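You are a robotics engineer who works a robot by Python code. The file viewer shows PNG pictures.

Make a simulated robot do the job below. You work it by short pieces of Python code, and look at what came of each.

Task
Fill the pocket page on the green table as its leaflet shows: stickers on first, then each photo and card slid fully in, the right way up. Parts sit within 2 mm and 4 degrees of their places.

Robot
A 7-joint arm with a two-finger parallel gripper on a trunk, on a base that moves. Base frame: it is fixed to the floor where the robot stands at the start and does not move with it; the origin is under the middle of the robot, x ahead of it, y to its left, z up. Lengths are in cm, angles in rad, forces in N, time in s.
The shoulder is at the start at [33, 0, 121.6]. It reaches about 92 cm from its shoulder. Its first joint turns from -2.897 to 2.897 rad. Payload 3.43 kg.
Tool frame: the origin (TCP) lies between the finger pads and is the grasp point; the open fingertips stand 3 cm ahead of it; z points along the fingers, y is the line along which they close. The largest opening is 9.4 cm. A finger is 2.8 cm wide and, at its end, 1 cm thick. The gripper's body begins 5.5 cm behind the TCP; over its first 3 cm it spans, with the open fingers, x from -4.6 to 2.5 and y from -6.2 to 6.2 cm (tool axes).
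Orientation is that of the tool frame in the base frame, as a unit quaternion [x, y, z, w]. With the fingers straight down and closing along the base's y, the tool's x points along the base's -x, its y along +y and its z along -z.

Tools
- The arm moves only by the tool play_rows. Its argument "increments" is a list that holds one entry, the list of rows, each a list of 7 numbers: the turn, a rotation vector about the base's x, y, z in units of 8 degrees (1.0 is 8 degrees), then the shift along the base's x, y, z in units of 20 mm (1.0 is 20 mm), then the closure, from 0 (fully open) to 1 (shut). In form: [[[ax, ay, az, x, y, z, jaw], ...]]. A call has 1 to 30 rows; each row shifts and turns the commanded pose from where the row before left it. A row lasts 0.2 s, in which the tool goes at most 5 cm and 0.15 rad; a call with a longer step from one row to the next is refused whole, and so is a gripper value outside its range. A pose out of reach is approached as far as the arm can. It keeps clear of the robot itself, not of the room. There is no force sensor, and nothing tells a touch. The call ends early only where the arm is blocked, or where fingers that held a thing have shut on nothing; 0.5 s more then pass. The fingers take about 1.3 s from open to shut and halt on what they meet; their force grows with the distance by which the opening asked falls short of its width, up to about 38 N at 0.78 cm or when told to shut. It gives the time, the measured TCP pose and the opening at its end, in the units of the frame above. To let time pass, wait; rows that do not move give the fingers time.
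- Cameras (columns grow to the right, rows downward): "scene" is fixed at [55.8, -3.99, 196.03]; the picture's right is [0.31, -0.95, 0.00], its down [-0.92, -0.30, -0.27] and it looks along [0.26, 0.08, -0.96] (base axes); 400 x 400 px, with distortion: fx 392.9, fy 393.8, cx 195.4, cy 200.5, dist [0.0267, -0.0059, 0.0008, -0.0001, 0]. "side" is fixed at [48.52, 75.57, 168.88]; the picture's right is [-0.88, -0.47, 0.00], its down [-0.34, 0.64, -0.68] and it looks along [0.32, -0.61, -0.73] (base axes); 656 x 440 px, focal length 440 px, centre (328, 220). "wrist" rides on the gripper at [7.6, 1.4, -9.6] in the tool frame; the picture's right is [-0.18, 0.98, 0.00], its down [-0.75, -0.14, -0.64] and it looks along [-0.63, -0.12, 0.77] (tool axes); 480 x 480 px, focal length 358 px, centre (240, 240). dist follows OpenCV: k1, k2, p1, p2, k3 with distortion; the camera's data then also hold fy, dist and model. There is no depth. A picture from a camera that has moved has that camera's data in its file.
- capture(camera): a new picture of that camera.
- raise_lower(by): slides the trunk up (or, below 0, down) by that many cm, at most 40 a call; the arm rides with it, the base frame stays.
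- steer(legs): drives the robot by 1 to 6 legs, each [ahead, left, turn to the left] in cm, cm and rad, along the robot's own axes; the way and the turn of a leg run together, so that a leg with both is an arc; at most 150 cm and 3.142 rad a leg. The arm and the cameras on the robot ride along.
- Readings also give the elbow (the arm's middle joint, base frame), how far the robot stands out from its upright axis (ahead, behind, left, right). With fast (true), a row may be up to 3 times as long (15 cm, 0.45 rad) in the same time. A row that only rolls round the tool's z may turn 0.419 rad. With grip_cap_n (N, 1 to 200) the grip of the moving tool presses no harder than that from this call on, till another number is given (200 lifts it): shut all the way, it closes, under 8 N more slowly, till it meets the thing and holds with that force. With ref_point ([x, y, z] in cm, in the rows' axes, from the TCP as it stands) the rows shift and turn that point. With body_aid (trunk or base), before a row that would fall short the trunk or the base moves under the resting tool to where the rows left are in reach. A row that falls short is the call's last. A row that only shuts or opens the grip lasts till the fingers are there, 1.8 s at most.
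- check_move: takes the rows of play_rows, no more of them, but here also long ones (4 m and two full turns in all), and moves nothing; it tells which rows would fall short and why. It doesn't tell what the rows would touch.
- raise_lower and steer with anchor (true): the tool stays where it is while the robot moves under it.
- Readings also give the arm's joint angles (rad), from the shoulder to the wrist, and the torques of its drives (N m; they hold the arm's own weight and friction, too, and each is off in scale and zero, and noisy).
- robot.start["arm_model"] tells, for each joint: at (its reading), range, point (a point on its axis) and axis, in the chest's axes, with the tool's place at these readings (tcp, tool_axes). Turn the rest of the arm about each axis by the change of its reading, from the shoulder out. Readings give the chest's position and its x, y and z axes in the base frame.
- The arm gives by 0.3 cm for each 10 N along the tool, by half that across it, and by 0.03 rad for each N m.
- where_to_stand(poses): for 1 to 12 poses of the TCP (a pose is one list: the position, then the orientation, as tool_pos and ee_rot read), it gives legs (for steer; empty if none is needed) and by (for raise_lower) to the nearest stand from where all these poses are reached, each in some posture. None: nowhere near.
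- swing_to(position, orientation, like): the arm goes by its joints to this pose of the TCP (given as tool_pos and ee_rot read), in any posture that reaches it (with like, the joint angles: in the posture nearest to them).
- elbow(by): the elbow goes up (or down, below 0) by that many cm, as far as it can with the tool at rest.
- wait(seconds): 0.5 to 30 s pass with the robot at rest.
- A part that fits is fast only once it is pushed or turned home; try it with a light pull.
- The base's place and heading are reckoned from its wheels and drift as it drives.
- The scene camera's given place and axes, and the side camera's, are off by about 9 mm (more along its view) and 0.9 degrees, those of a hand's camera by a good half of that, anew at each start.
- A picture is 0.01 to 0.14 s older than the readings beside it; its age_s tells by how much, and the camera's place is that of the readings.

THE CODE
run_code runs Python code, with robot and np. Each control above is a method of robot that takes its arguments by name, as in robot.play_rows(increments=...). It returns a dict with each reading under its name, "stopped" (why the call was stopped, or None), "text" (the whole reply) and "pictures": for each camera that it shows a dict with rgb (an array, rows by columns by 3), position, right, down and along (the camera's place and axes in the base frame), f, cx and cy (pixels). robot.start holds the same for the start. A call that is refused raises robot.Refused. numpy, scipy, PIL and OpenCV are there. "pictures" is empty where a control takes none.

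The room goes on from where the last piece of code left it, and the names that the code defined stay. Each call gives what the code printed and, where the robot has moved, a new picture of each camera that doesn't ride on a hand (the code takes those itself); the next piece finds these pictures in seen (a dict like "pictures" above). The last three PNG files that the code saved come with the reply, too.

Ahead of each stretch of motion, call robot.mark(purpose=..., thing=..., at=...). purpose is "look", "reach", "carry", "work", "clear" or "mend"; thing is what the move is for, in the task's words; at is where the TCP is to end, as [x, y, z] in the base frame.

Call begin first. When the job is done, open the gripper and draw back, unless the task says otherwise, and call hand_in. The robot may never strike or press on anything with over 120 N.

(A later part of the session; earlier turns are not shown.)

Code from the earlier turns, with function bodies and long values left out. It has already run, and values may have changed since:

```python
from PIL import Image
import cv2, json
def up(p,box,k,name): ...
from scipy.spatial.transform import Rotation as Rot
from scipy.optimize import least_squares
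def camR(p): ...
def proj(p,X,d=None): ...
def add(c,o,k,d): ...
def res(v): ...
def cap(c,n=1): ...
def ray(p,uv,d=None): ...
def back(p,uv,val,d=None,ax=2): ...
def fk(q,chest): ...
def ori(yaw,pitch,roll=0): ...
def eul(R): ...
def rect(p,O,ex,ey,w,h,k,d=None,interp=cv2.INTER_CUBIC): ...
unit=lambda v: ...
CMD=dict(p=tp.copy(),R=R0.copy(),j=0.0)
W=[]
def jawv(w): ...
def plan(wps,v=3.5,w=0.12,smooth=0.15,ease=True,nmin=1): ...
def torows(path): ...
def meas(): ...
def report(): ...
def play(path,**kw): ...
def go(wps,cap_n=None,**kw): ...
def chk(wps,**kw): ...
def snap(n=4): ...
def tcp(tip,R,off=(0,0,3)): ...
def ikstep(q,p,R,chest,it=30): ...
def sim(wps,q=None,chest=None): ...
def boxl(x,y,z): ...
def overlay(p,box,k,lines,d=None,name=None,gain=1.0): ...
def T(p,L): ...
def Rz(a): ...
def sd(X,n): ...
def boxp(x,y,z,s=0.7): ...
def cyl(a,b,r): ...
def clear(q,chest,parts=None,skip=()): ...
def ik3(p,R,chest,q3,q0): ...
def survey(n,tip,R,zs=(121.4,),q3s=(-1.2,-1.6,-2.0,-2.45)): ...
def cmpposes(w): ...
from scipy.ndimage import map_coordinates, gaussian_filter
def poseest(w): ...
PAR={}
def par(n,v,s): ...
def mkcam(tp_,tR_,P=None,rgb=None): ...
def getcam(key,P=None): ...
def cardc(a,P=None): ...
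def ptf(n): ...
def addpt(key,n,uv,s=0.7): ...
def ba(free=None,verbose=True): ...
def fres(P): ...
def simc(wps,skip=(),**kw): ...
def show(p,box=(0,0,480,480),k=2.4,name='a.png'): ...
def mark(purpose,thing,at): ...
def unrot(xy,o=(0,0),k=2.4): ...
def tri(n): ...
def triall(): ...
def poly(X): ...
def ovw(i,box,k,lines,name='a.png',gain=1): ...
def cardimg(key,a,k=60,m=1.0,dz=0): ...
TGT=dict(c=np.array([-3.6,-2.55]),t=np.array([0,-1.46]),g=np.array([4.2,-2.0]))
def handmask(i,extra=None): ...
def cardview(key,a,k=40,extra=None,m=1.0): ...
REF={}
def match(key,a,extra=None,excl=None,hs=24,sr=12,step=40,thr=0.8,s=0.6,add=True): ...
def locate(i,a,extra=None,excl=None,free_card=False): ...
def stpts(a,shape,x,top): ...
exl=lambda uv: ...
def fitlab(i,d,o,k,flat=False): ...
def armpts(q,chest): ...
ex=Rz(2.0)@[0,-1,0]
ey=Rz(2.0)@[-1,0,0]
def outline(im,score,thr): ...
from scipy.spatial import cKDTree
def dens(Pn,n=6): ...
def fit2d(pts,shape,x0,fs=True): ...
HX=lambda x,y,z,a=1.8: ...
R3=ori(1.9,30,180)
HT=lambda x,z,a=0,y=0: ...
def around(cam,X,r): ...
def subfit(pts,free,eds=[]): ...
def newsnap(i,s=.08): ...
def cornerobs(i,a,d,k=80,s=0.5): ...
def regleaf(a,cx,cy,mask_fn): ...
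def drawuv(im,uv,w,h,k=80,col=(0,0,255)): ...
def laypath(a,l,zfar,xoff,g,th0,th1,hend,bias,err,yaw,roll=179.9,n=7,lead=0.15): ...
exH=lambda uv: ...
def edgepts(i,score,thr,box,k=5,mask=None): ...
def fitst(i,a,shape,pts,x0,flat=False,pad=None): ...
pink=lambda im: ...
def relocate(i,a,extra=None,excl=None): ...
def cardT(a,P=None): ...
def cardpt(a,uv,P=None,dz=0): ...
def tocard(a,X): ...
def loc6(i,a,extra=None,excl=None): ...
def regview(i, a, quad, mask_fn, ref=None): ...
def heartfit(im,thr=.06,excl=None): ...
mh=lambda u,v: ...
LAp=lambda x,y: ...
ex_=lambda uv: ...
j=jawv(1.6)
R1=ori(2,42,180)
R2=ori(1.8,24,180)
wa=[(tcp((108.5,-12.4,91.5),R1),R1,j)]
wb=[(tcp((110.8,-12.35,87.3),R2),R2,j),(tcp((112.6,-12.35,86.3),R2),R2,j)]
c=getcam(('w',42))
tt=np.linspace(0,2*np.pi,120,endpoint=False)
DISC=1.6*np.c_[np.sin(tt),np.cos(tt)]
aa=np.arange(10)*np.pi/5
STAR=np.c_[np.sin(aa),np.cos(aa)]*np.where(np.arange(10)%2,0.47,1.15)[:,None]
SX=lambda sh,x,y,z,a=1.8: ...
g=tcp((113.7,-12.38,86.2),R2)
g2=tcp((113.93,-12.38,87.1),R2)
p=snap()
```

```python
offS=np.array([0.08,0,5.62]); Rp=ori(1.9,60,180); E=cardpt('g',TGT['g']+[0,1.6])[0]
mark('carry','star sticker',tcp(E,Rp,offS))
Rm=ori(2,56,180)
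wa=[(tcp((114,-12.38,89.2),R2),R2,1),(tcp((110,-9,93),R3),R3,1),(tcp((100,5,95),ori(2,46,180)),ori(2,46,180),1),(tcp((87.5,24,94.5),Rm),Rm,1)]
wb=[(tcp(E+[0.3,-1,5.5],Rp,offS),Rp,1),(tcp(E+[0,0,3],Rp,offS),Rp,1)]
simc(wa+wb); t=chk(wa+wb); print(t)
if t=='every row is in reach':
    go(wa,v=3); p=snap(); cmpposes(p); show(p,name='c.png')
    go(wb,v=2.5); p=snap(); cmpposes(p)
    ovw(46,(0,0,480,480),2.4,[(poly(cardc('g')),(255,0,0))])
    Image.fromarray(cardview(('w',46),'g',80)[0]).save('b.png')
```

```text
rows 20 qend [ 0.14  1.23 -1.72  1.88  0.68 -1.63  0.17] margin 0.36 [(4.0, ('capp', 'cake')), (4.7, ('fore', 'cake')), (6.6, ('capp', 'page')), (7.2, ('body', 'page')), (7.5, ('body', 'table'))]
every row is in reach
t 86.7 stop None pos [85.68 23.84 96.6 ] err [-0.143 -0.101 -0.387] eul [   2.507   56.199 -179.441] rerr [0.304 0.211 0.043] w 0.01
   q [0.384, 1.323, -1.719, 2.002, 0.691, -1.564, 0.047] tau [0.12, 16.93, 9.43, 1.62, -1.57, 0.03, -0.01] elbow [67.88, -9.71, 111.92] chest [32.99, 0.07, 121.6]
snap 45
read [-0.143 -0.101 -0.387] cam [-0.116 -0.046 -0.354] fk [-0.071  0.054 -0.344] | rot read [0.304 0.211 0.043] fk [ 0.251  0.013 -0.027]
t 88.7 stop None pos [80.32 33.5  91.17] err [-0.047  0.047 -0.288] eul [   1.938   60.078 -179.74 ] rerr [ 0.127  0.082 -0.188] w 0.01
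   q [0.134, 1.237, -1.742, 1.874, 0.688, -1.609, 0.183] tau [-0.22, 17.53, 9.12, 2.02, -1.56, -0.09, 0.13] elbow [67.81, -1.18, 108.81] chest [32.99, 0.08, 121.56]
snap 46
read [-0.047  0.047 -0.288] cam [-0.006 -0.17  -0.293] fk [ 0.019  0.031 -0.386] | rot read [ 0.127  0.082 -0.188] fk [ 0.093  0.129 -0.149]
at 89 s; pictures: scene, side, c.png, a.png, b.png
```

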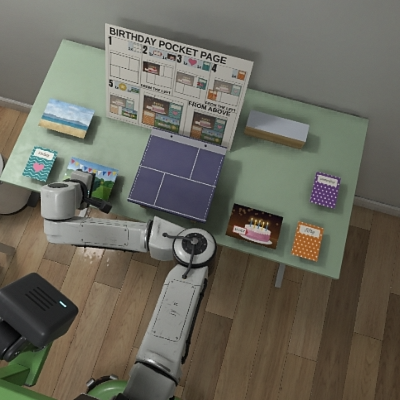

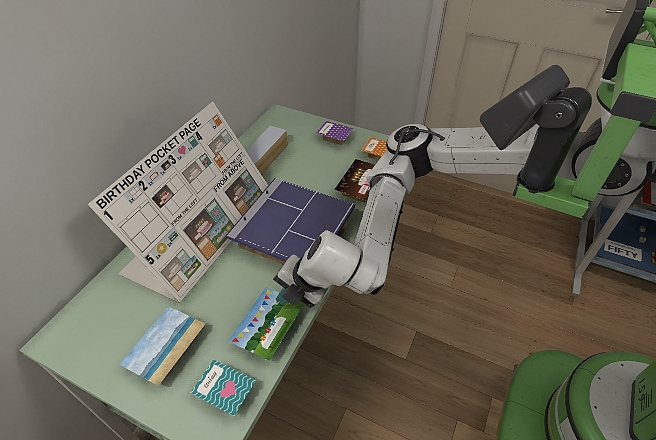

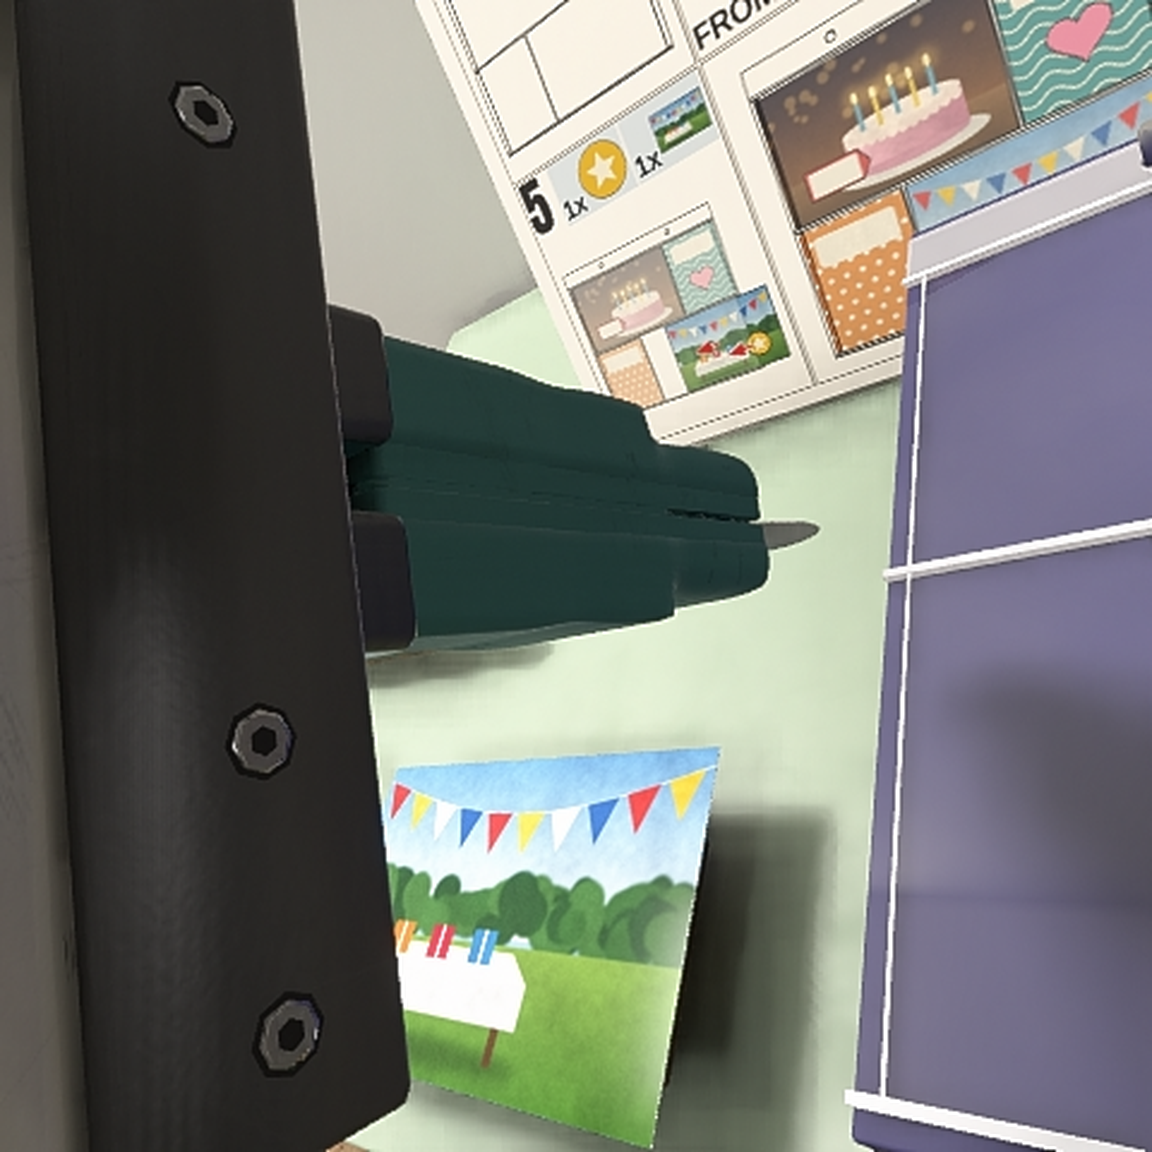

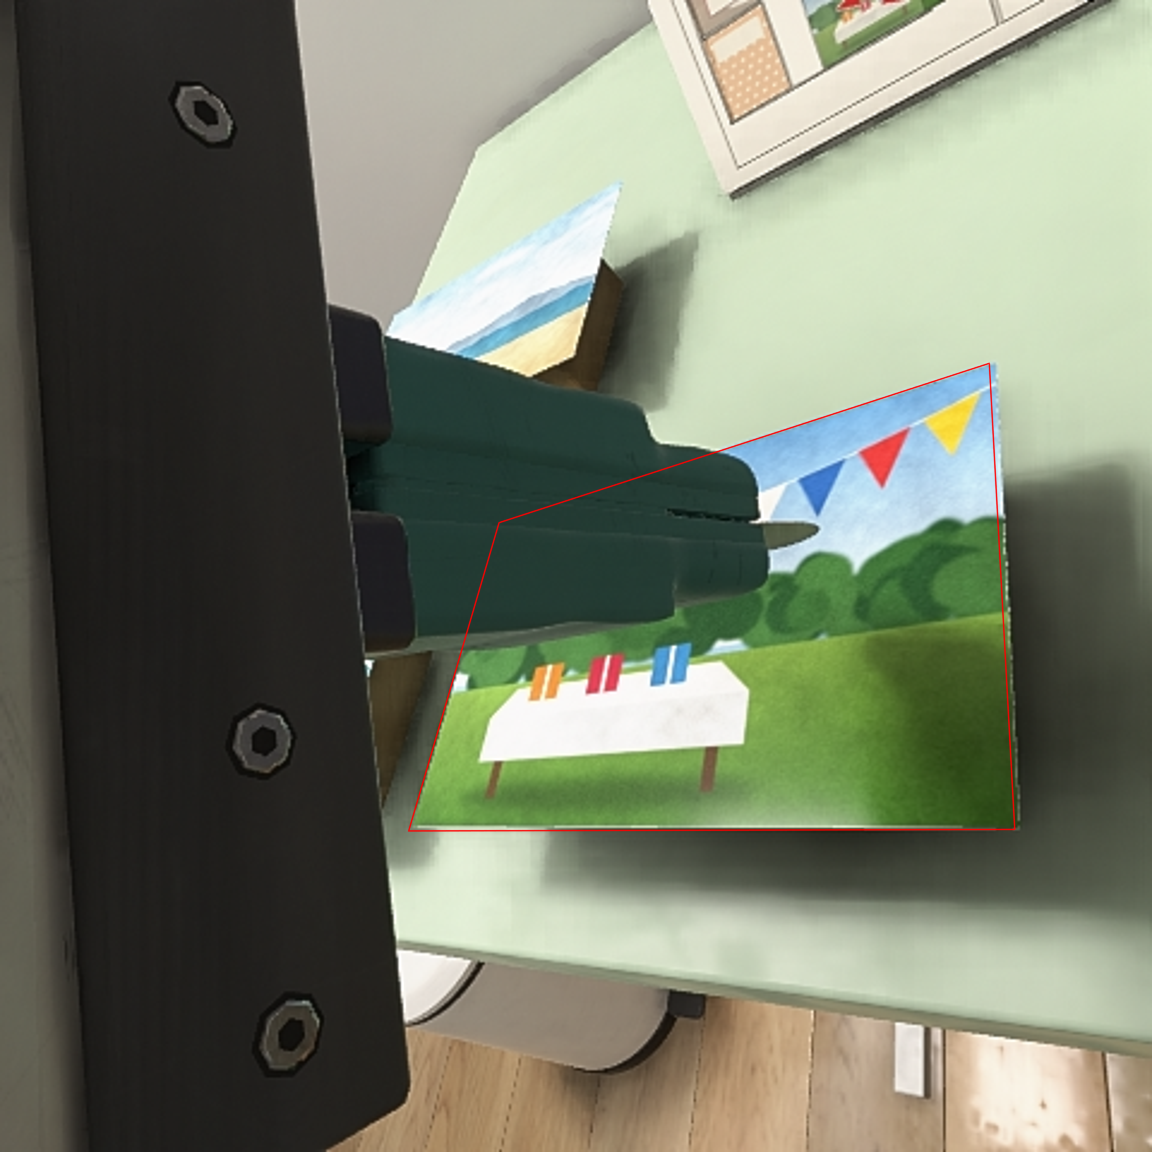

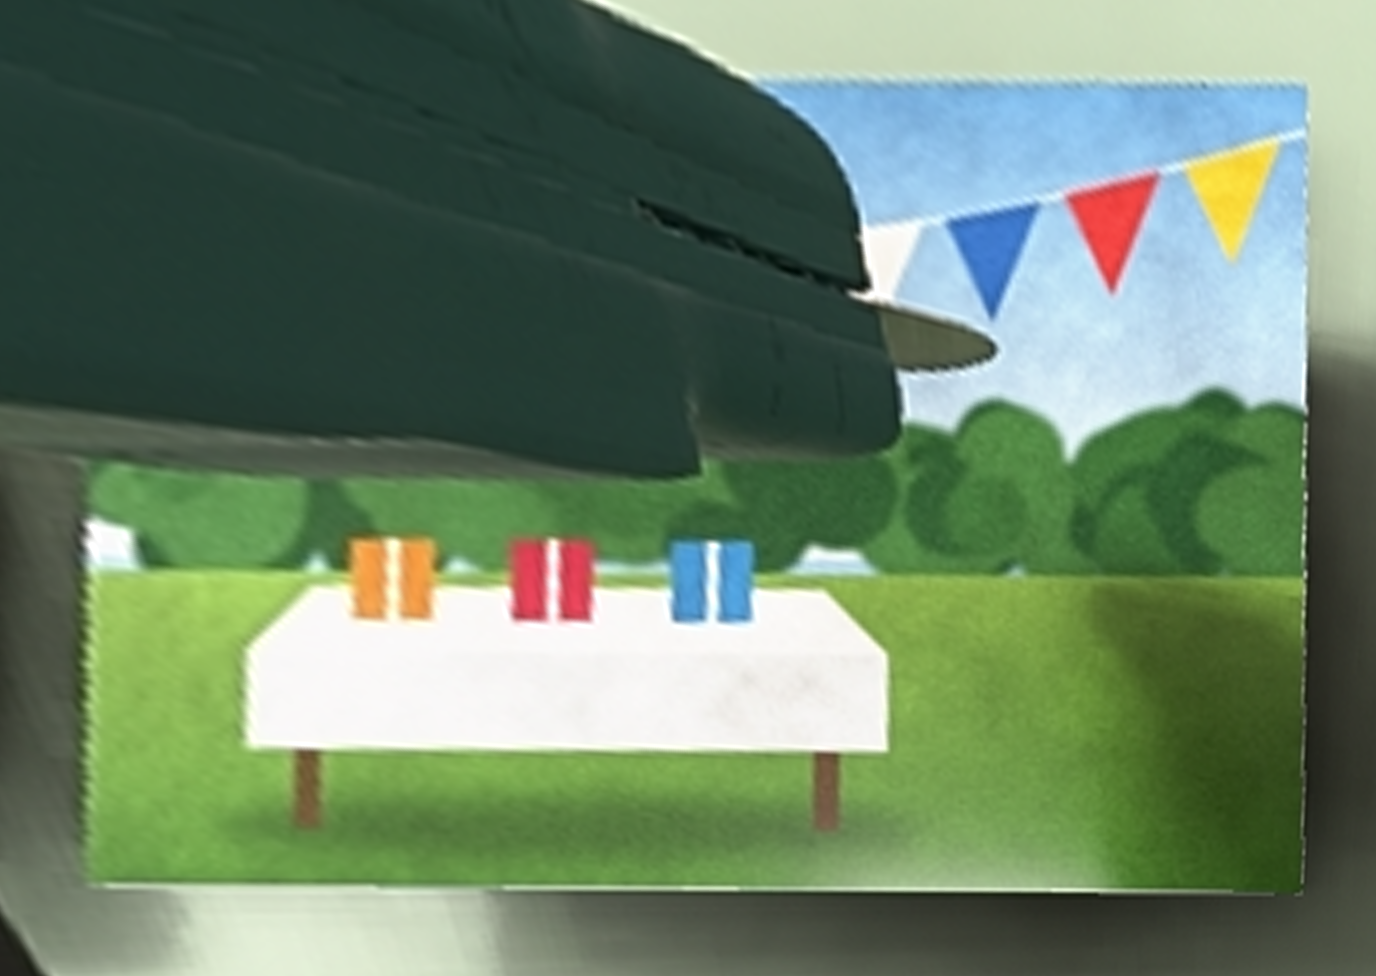

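```python
newsnap(45); newsnap(46)
pp=cornerobs(46,'g',dict(TR=(1308,82),BR=(1302,891),BL=(86,883)))+[(('w',45),ptf('g'+n),np.array(unrot(xy)),.6,n) for n,xy in dict(TL=(396,769),TR=(721,747),BR=(652,1148)).items()]
subfit(pp,['w45','w46','card_g'])
heldS=boxp((-1.7,1.8),(-.1,.1),(2,5.8))
A,ma,wh=cardview(('w',46),'g',40,heldS); REF['g']=(A,ma,wh)
locate(45,'g',heldS); B,mb,_=cardview(('w',45),'g',40,heldS)
al=gaussian_filter(cv2.erode(ma,np.ones((15,15),np.uint8)).astype(float),3)[...,None]; REF['g']=((A*al+B*(1-al)).astype(np.uint8),np.maximum((al[...,0]>.98).astype(np.uint8),mb),wh)
mg=lambda u,v:np.hypot(u-4.2,v+2)>1.95
ims=[regview(2,'g',[LAp(476,621),LAp(1091,620),LAp(1090,1030),LAp(474,1031)],mg),regview(2,'g',[unrot(q) for q in [(409,673),(574,654),(641,781),(467,787)]],mg)]
def starfit(im):
    f=im.astype(float); u,v=np.meshgrid((np.arange(im.shape[1])+.5)/80-8.6,6.1-(np.arange(im.shape[0])+.5)/80); r=np.hypot(u-4.2,v+2)
    co=outline(im,np.where(r<1.85,f[...,0]-f[...,2]-2*np.clip(f[...,1]-f[...,0],0,99),-99),55); uv=np.c_[co[:,0]/80-8.6,6.1-co[:,1]/80]
    s=least_squares(lambda x:np.hypot(*(uv-x[:2]).T)-x[2],[4.2,-2,1.6],loss='soft_l1',f_scale=.02)
    th=np.mean(np.percentile(f[...,2][r<1.3],[15,90])); co=outline(im,np.where(r<1.35,f[...,2],0),th); uv=np.c_[co[:,0]/80-8.6,6.1-co[:,1]/80]
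    print('disc',s.x,'star',fit2d(uv,dens(STAR,10),[4.2,-2,0.1,1,1]))
for im in ims: starfit(im)
Image.fromarray(np.vstack([drawuv(drawuv(im.copy(),DISC+TGT['g'],8.6,6.1),STAR+TGT['g'],8.6,6.1)[400:930,600:] for im in ims])).save('a.png')
ct=mkcam(np.zeros(3),np.eye(3),rgb=W[46]['rgb']); ST=lambda x,z:np.c_[DISC[:,0]+x,0*tt,DISC[:,1]+z]
ovw(ct,(280,190,370,250),12,[(poly(ST(.08,4.02)),(0,0,255))],'b.png')
c=getcam(('w',46)); print(tocard('g',c['tp']+c['tR']@offS),eul(c['tR']),c['tp']-CMD['p'])
```

```text
cost 8.17381989764572 n 45
w45 [ 0.006  0.013  0.056 -0.    -0.    -0.001]
w46 [-0.006 -0.013  0.038 -0.    -0.     0.001]
card_g [83.517 37.582  1.875]
('w', 45) g 30 shift [-0.009  0.025] sd [0.007 0.017]
dw [-0.011  0.015  0.036  0.     0.    -0.   ] card [83.517 37.582  1.875]
corr 0.9263796 [-0.4  0.1 -0.   0.1 -0.7  1.7 -0.3 -0.9]
corr 0.88269913 [ 2.6  0.8  0.1 -1.6  0.3 -1.2 -0.3 -1.3]
disc [ 4.217 -2.013  1.585] star (array([ 4.2  , -2.032,  0.471,  1.013,  0.996]), np.float64(0.021932939451924184))
disc [ 4.166 -1.987  1.64 ] star (array([ 4.2  , -2.004, -0.002,  0.971,  1.003]), np.float64(0.02210353115622182))
[[ 4.131 -0.504  2.716]] [   1.918   60.043 -179.829] [-0.026 -0.031 -0.282]
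at 89 s; pictures: a.png, b.png
```

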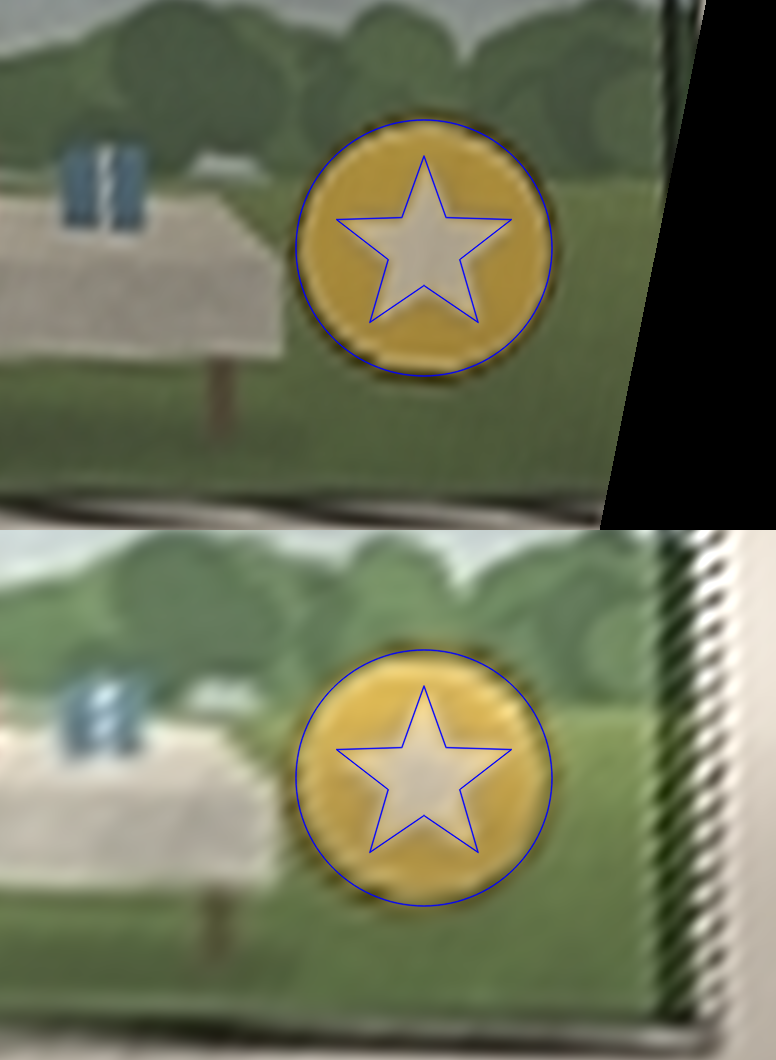

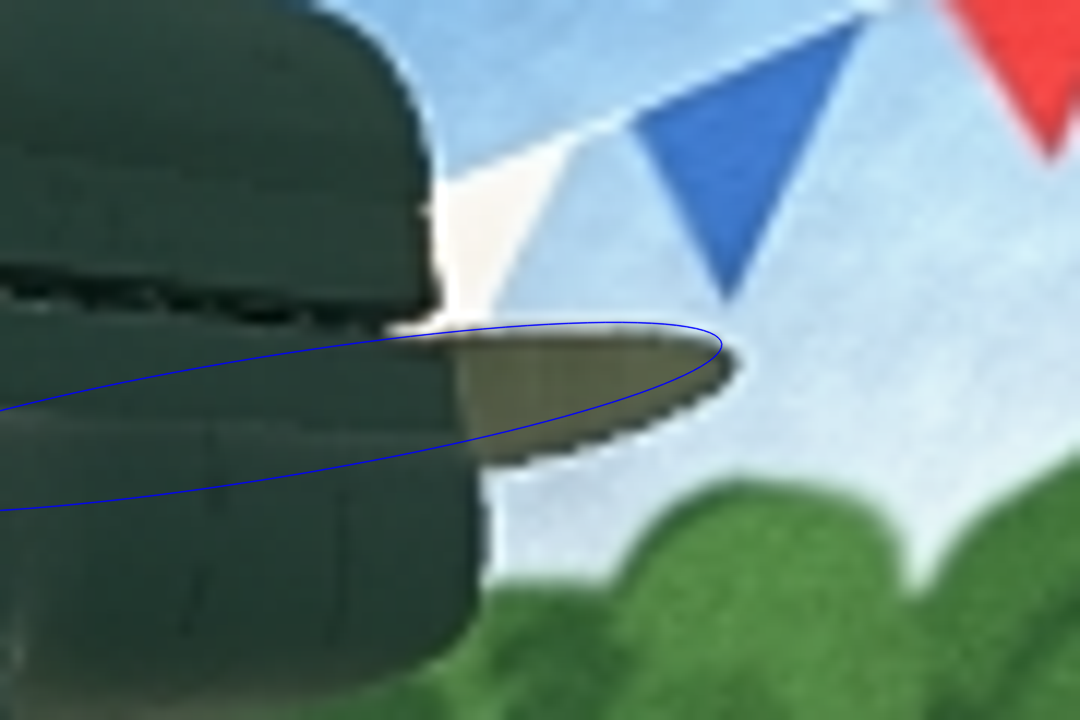

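```python
TGT['g']=np.array([4.2,-2.01])
path=laypath('g',3.2,5.62,0.12,1.9,60,90.7,1.2,0.08,np.array([0,-.03,-.26]),1.85,n=8,lead=0.25)
t=robot.check_move(increments=[torows(path)])['text']; print(t)
play(path); p=snap(); cmpposes(p); newsnap(47)
exS=lambda uv:np.all(np.abs(uv-TGT['g']+[.3,0])<[2.4,2.2])
heldS=boxp((-1.7,1.9),(-2.4,1),(2.2,3.8))
c=locate(47,'g',heldS,excl=exS); print('lowtip',tocard('g',c['tp']+c['tR']@[0,.95,3]),'fartip',tocard('g',c['tp']+c['tR']@[0,-.95,3]))
ovw(47,(230,140,370,270),8,[(poly(cardpt('g',TGT['g']+DISC)),(0,0,255))],gain=1.3)
```

```text
far edge -0.35402670516203116 -0.5564347446772908
every row is in reach
t 92.6 stop None pos [81.06 33.62 87.11] err [-0.048  0.168 -0.349] eul [169.581  89.174 -12.201] rerr [ 0.17   0.113 -0.168] w 1.89
   q [0.058, 1.206, -1.538, 1.529, 1.218, -1.585, -0.14] tau [0.22, 19.82, 9.1, 3.07, -1.07, 0.08, 0.11] elbow [67.84, 1.79, 108.87] chest [32.99, 0.08, 121.55]
snap 47
read [-0.048  0.168 -0.349] cam [-0.182 -0.147 -0.255] fk [ 0.022 -0.011 -0.359] | rot read [ 0.17   0.113 -0.168] fk [ 0.186  0.04  -0.153]
('w', 47) g 13 shift [0.008 0.017] sd [0.006 0.03 ]
dw [-0.051 -0.014  0.05   0.    -0.    -0.   ] card [83.517 37.582  1.875]
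lowtip [[ 4.034 -3.656  0.608]] fartip [[ 4.036 -1.756  0.584]]
at 93 s; pictures: scene, side, a.png
```

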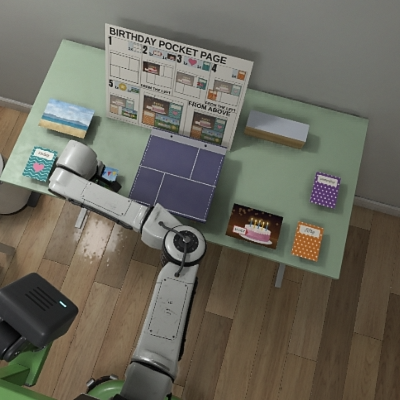

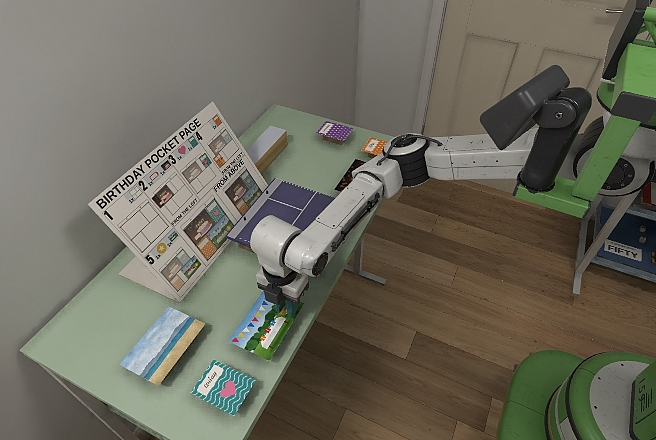

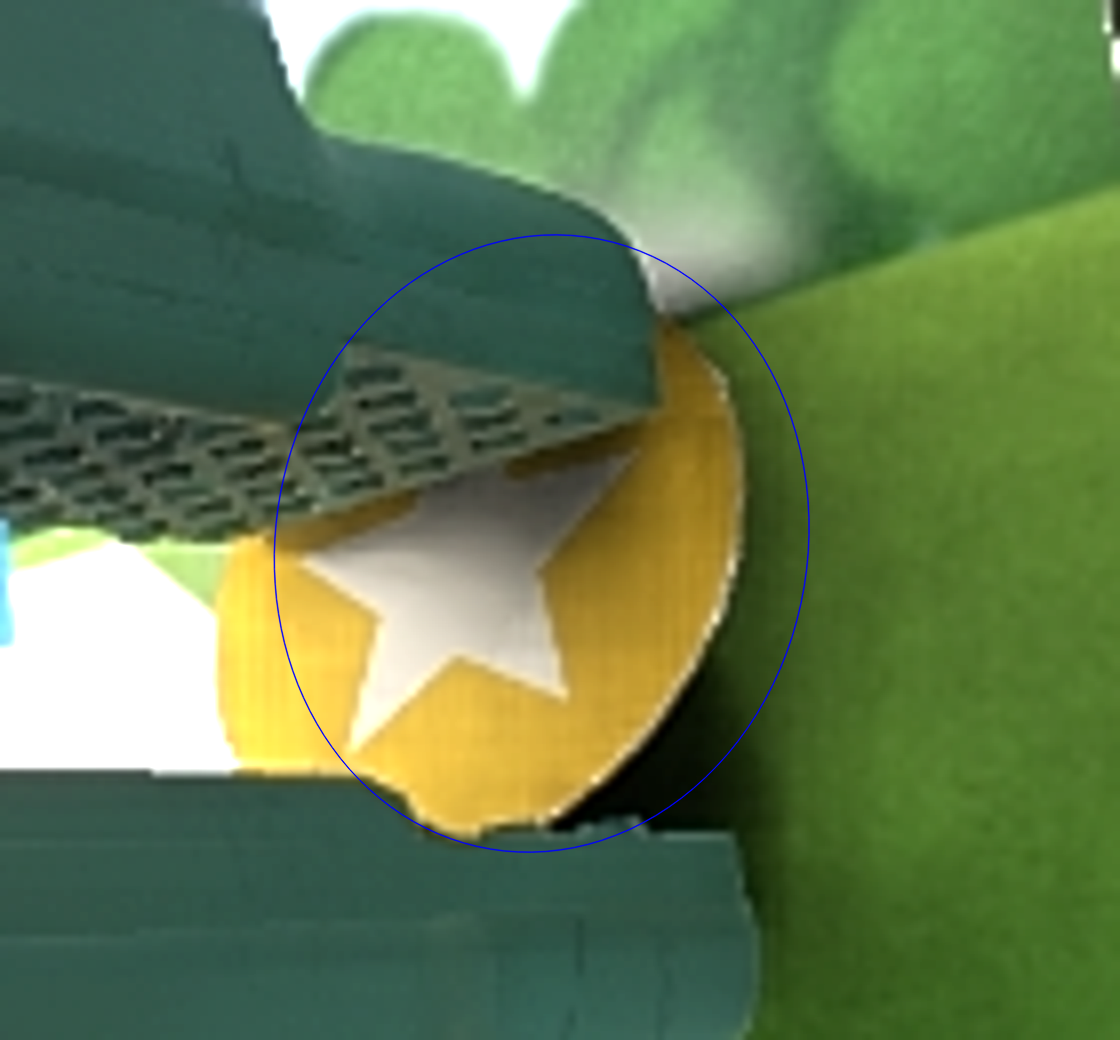

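```python
def fitstar(i,sp,rim,o,k,x0,flat=False):
    c=getcam(('w',i)); idx=list(sp); ob=np.array([unrot(sp[j],o,k) for j in idx]); rp=np.array([unrot(q,o,k) for q in rim]); D=dens(DISC)
    def X3(sh,x):
        R=Rot.from_euler('ZXY',[x[3],-x[4],x[5]],degrees=True).as_matrix(); q=np.c_[sh,0*sh[:,0]]@R.T+x[:3]
        X=cardpt('g',q[:,:2]); X[:,2]+=q[:,2]; return X
    def f(x):
        XD=X3(D,x); sh=STAR*np.where(np.arange(10)%2,x[6],x[7])[:,None]
        return np.r_[(proj(c,X3(sh,x))[idx]-ob).ravel(),cKDTree(proj(c,XD)).query(rp)[0],(XD[:,2].min()-PAR['cz'][0]-.03)/.01,x[4]*10*flat,x[5]*(10 if flat else .3)]
    s=least_squares(f,np.r_[x0,1,1],x_scale=[.1,.1,.1,2,2,2,.1,.1]); XD=X3(DISC,s.x)
    print('centre,yaw,alpha,roll',s.x,'rms',np.sqrt(np.mean(s.fun**2)).round(2),'near tool',(XD[60]-c['tp'])@c['tR'],'card',tocard('g',XD[60])); return s.x
x=fitstar(47,{2:(641,448),3:(540,574),4:(568,699),5:(456,656),6:(348,753),7:(378,619),8:(298,560)},[(690,345),(724,392),(742,480),(731,580),(690,672),(630,749),(565,807),(236,768),(219,700),(218,610),(231,545)],(230,140),8,[4.15,-2.2,.6,0.1,21,0.1])
ovw(47,(130,0,480,330),3.3,[(poly(cardc('g')),(255,0,0))])
```

```text
centre,yaw,alpha,roll [ 4.148 -2.143  0.58   0.865 20.122 -0.283  1.09   0.961] rms 0.25 near tool [0.136 0.945 2.477] card [[ 4.171 -3.645  1.131]]
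at 93 s; pictures: a.png
```

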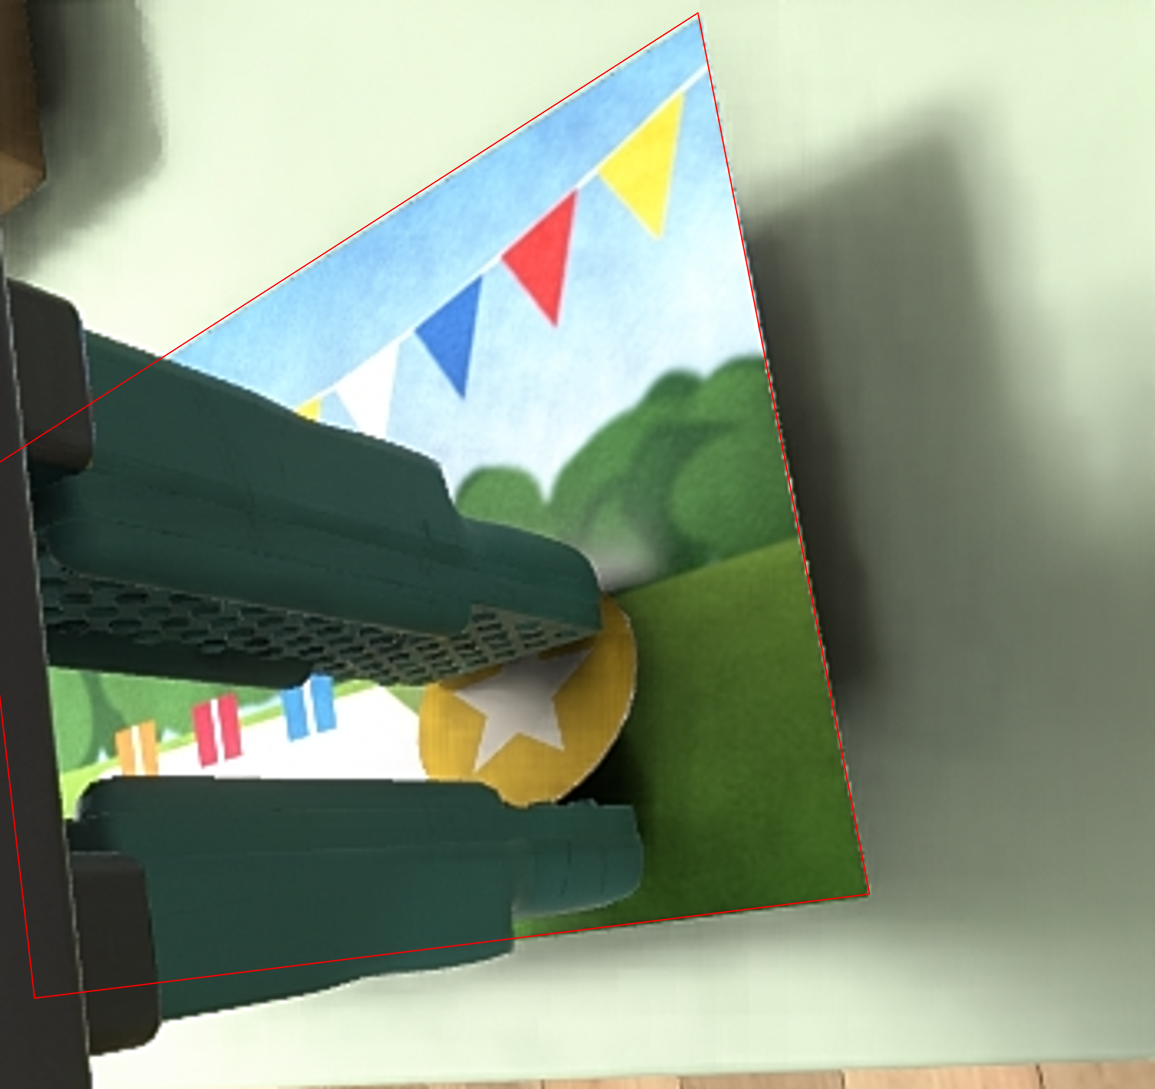

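```python
R=CMD['R']; j=CMD['j']; pa=CMD['p'].copy(); dd=np.array([0.12,-0.03,0]); pb=pa+dd+[0,0,-.72]
mark('work','star sticker',pb)
play([(pa+dd+[0,0,-.05],R,j),(pa+dd+[0,0,-.17],R,j),(pa+dd+[0,0,-.37],R,j),(pa+dd+[0,0,-.57],R,j),(pb,R,j),(pb,R,j),(pb,R,j)]); p=snap(); cmpposes(p)
par('tilt_g',[0,0,0],[3,20,20]); c=loc6(48,'g',heldS,exS); print('lowtip',tocard('g',c['tp']+c['tR']@[0,p['w']/2,3]),'fartip',tocard('g',c['tp']+c['tR']@[0,-p['w']/2,3]))
ovw(48,(230,140,370,270),8,[(poly(cardpt('g',TGT['g']+DISC)),(0,0,255))],gain=1.3)
```

```text
t 94.1 stop None pos [81.23 33.48 86.49] err [ 0.002  0.058 -0.249] eul [157.693  89.383 -24.09 ] rerr [ 0.255 -0.128 -0.169] w 1.89
   q [0.056, 1.199, -1.541, 1.518, 1.21, -1.576, -0.147] tau [0.19, 19.69, 8.03, 2.38, -0.96, -0.21, 0.11] elbow [67.89, 1.75, 108.27] chest [32.98, 0.08, 121.56]
snap 48
read [ 0.002  0.058 -0.249] cam [-0.131  0.077 -0.109] fk [ 0.047  0.027 -0.146] | rot read [ 0.255 -0.128 -0.169] fk [ 0.289 -0.033 -0.175]
('w', 48) g 12 shift [-0.044  0.1  ] sd [0.007 0.024]
cost 7.22267485720178 n 48
card_g [83.705 37.696  1.793]
tilt_g [-0.151  0.132 -0.535]
('w', 48) g 13 shift [ 0.001 -0.005] sd [0.006 0.024]
cost 10.384307431899593 n 50
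  out ('w', 48) tex_g [ 1.664 -0.297]
card_g [83.67  37.668  1.883]
tilt_g [-0.137 -0.284 -0.343]
lowtip [[ 4.082 -3.593  0.128]] fartip [[ 4.086 -1.704  0.095]]
at 94 s; pictures: scene, side, a.png
```

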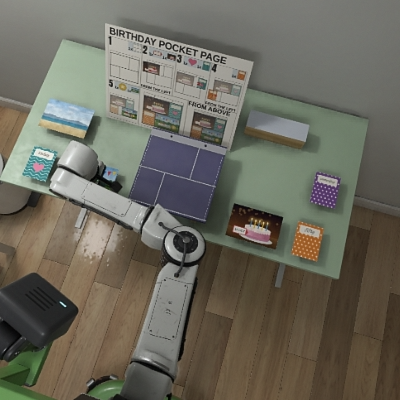

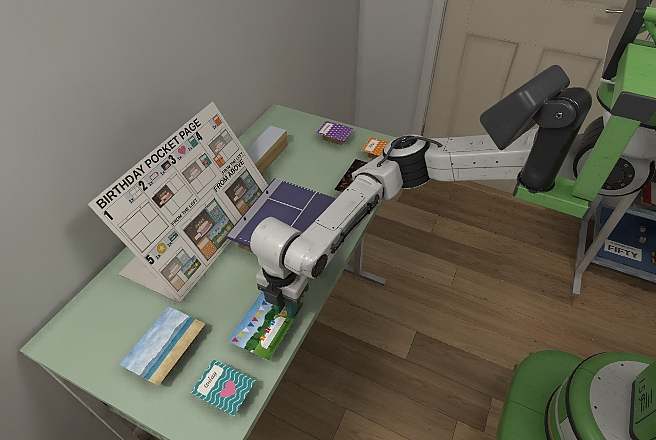

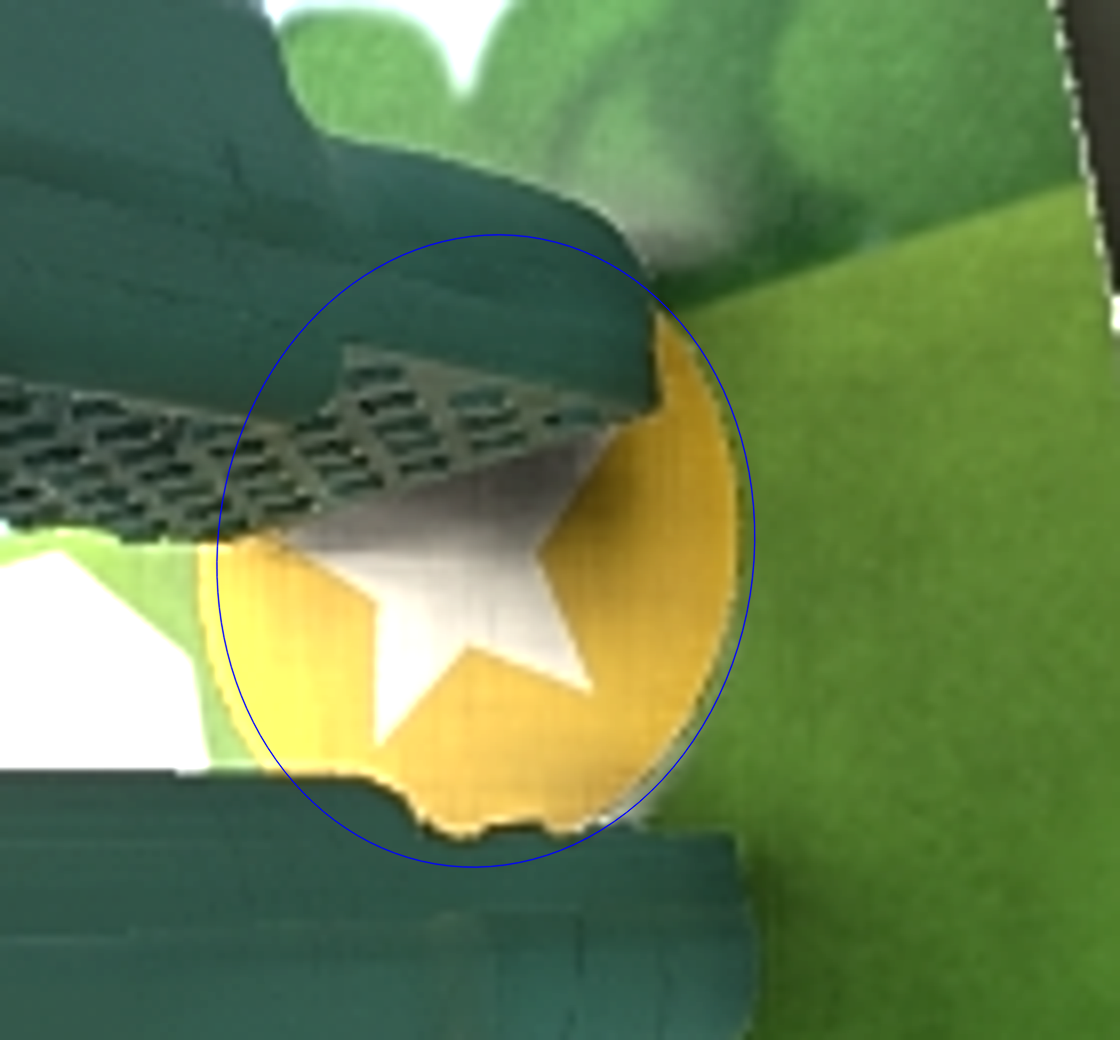

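```python
pc=pb+[0,0,-.3]
play([(pb+[0,0,-.15],R,j),(pc,R,j),(pc,R,j),(pc,R,j)])
pu=pb+[-0.8,-1.0,4]; mark('clear','star sticker',pu)
play([(pb+[0,0,.4],R,j),(pb+[0,0,1.4],R,j),(pb+[-.3,-.3,2.8],R,j),(pu,R,j)]); p=snap(); cmpposes(p)
PAR['tilt_g'][:]=0; c=relocate(49,'g',None,exS)
im=cardview(('w',49),'g',80)[0]; starfit(im); Image.fromarray(drawuv(drawuv(im.copy(),DISC+TGT['g'],8.6,6.1),STAR+TGT['g'],8.6,6.1)).save('a.png')
show(W[40],(355,95,410,290),6,'b.png'); show(W[45],(340,85,410,260),7,'c.png')
```

```text
t 95.1 stop None pos [81.25 33.49 86.47] err [0.022 0.068 0.031] eul [162.456  89.488 -19.326] rerr [ 0.175 -0.211 -0.168] w 1.89
   q [0.054, 1.197, -1.541, 1.517, 1.208, -1.576, -0.147] tau [-0.34, 17.58, 6.65, 0.61, -0.9, 0.26, 0.07] elbow [67.72, 2.04, 108.17] chest [32.96, 0.07, 121.57]
t 96.6 stop None pos [80.32 32.51 90.59] err [-0.108  0.088 -0.149] eul [166.855  89.332 -14.928] rerr [ 0.173 -0.049 -0.168] w 1.91
   q [0.101, 1.244, -1.51, 1.627, 1.26, -1.644, -0.096] tau [-0.99, 20.1, 9.23, 2.09, -0.99, 0.04, 0.01] elbow [68.24, 0.04, 109.93] chest [33.03, -0.02, 121.65]
snap 49
read [-0.108  0.088 -0.149] cam [-0.205 -0.117 -0.142] fk [-0.026 -0.017 -0.092] | rot read [ 0.173 -0.049 -0.168] fk [ 0.202  0.037 -0.247]
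('w', 49) g 18 shift [ 0.081 -0.092] sd [0.008 0.006]
('w', 49) g 19 shift [ 0.001 -0.   ] sd [0.008 0.03 ]
dw [-0.    -0.     0.023  0.    -0.     0.   ] card [83.599 37.597  1.863]
('w', 49) g 19 shift [ 0.003 -0.006] sd [0.007 0.029]
dw [-0.    -0.     0.026  0.    -0.     0.   ] card [83.602 37.598  1.848]
disc [ 4.327 -2.132  1.374] star (array([ 4.172, -1.982, -0.303,  1.024,  0.999]), np.float64(0.042615961452982055))
at 97 s; pictures: scene, side, a.png, b.png, c.png
```

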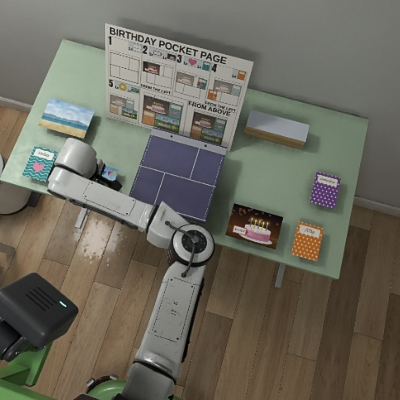

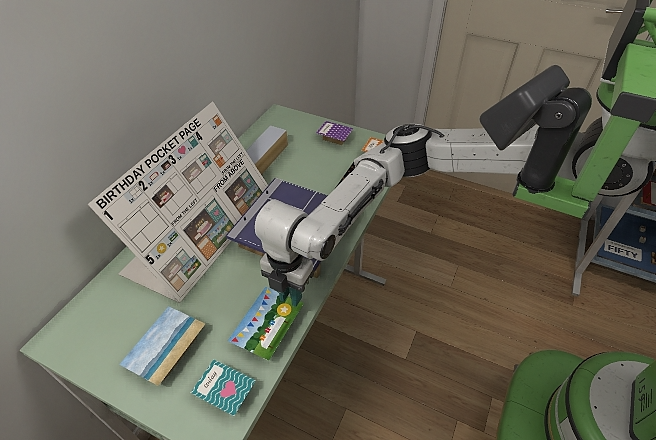

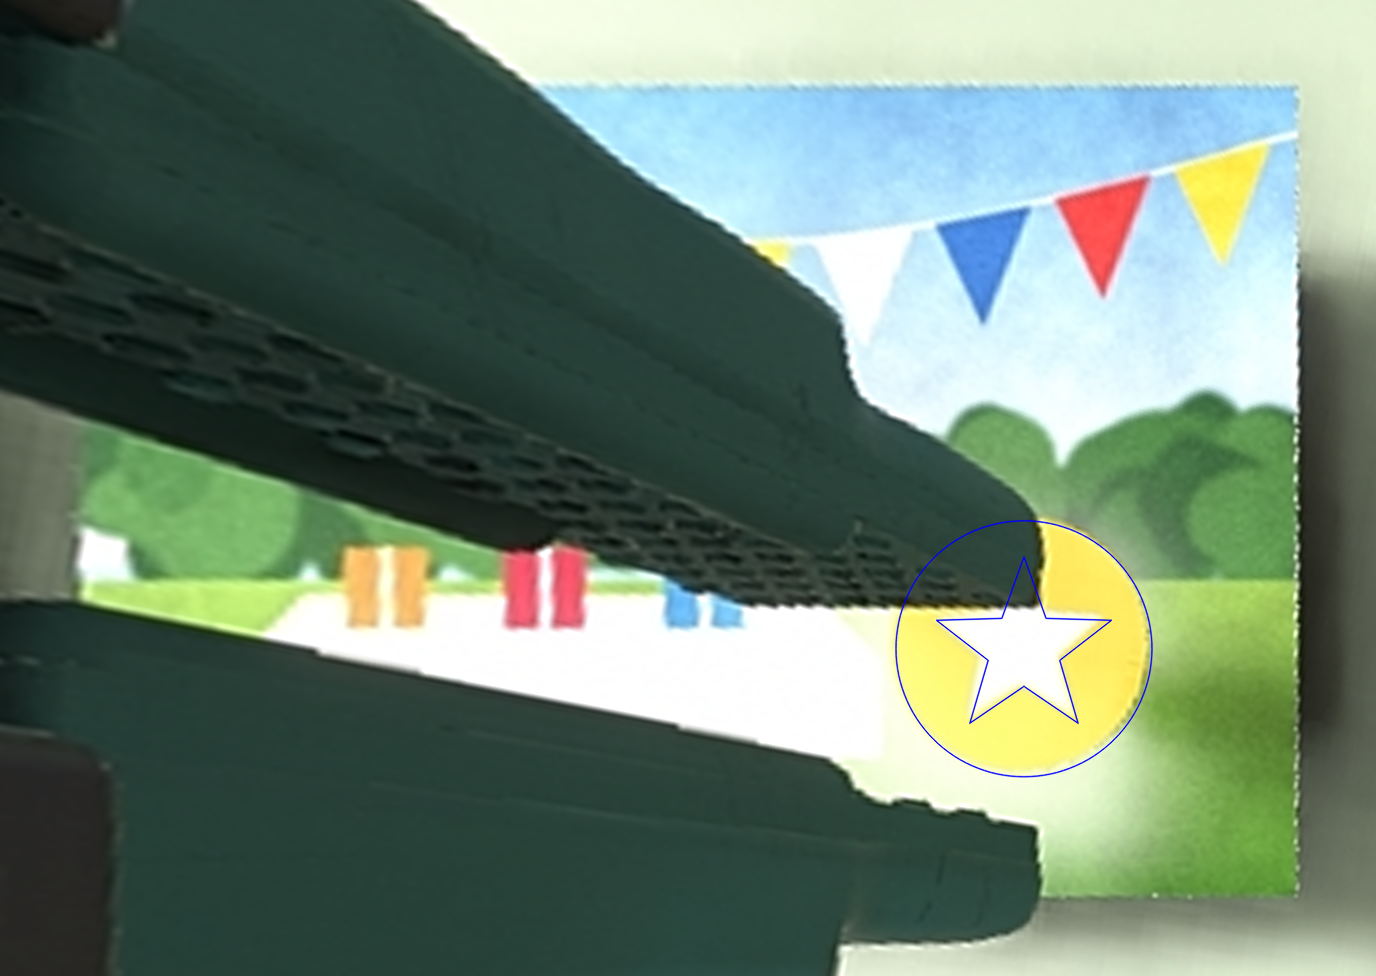

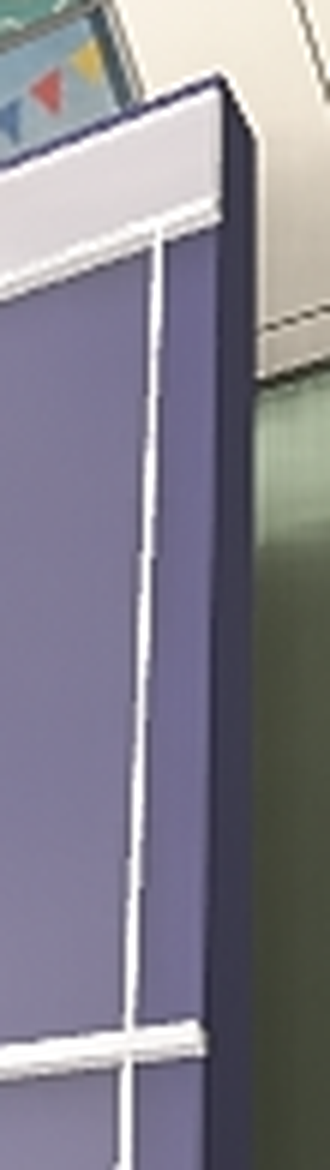

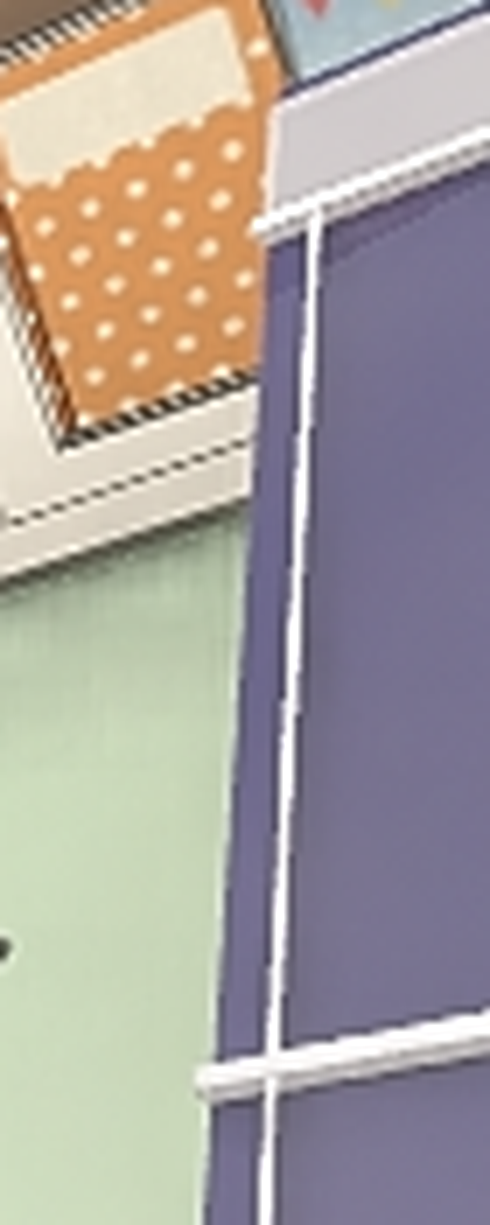

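```python
def tiles(specs,k,name,cols=3):
    ims=[]
    for i,x,y in specs:
        im=Image.fromarray(np.rot90(W[i]['rgb'],-1).copy()).crop((x,y,x+36,y+30)); a=np.array(im.resize((36*k,30*k),Image.BICUBIC)); a=(255*(a/255.)**1.6).astype(np.uint8); a[:1]=0; a[:,:1]=0; ims.append(a)
    Image.fromarray(np.vstack([np.hstack(ims[r:r+cols]) for r in range(0,len(ims),cols)])).save(name)
tiles([(40,365,115),(40,362,255),(3,165,365),(45,368,102),(45,360,225),(45,346,445)],12,'a.png')
tiles([(28,428,298),(28,285,305),(28,305,165),(2,312,385),(2,440,390),(40,165,440)],12,'b.png')
```

```text
at 97 s; pictures: a.png, b.png
```

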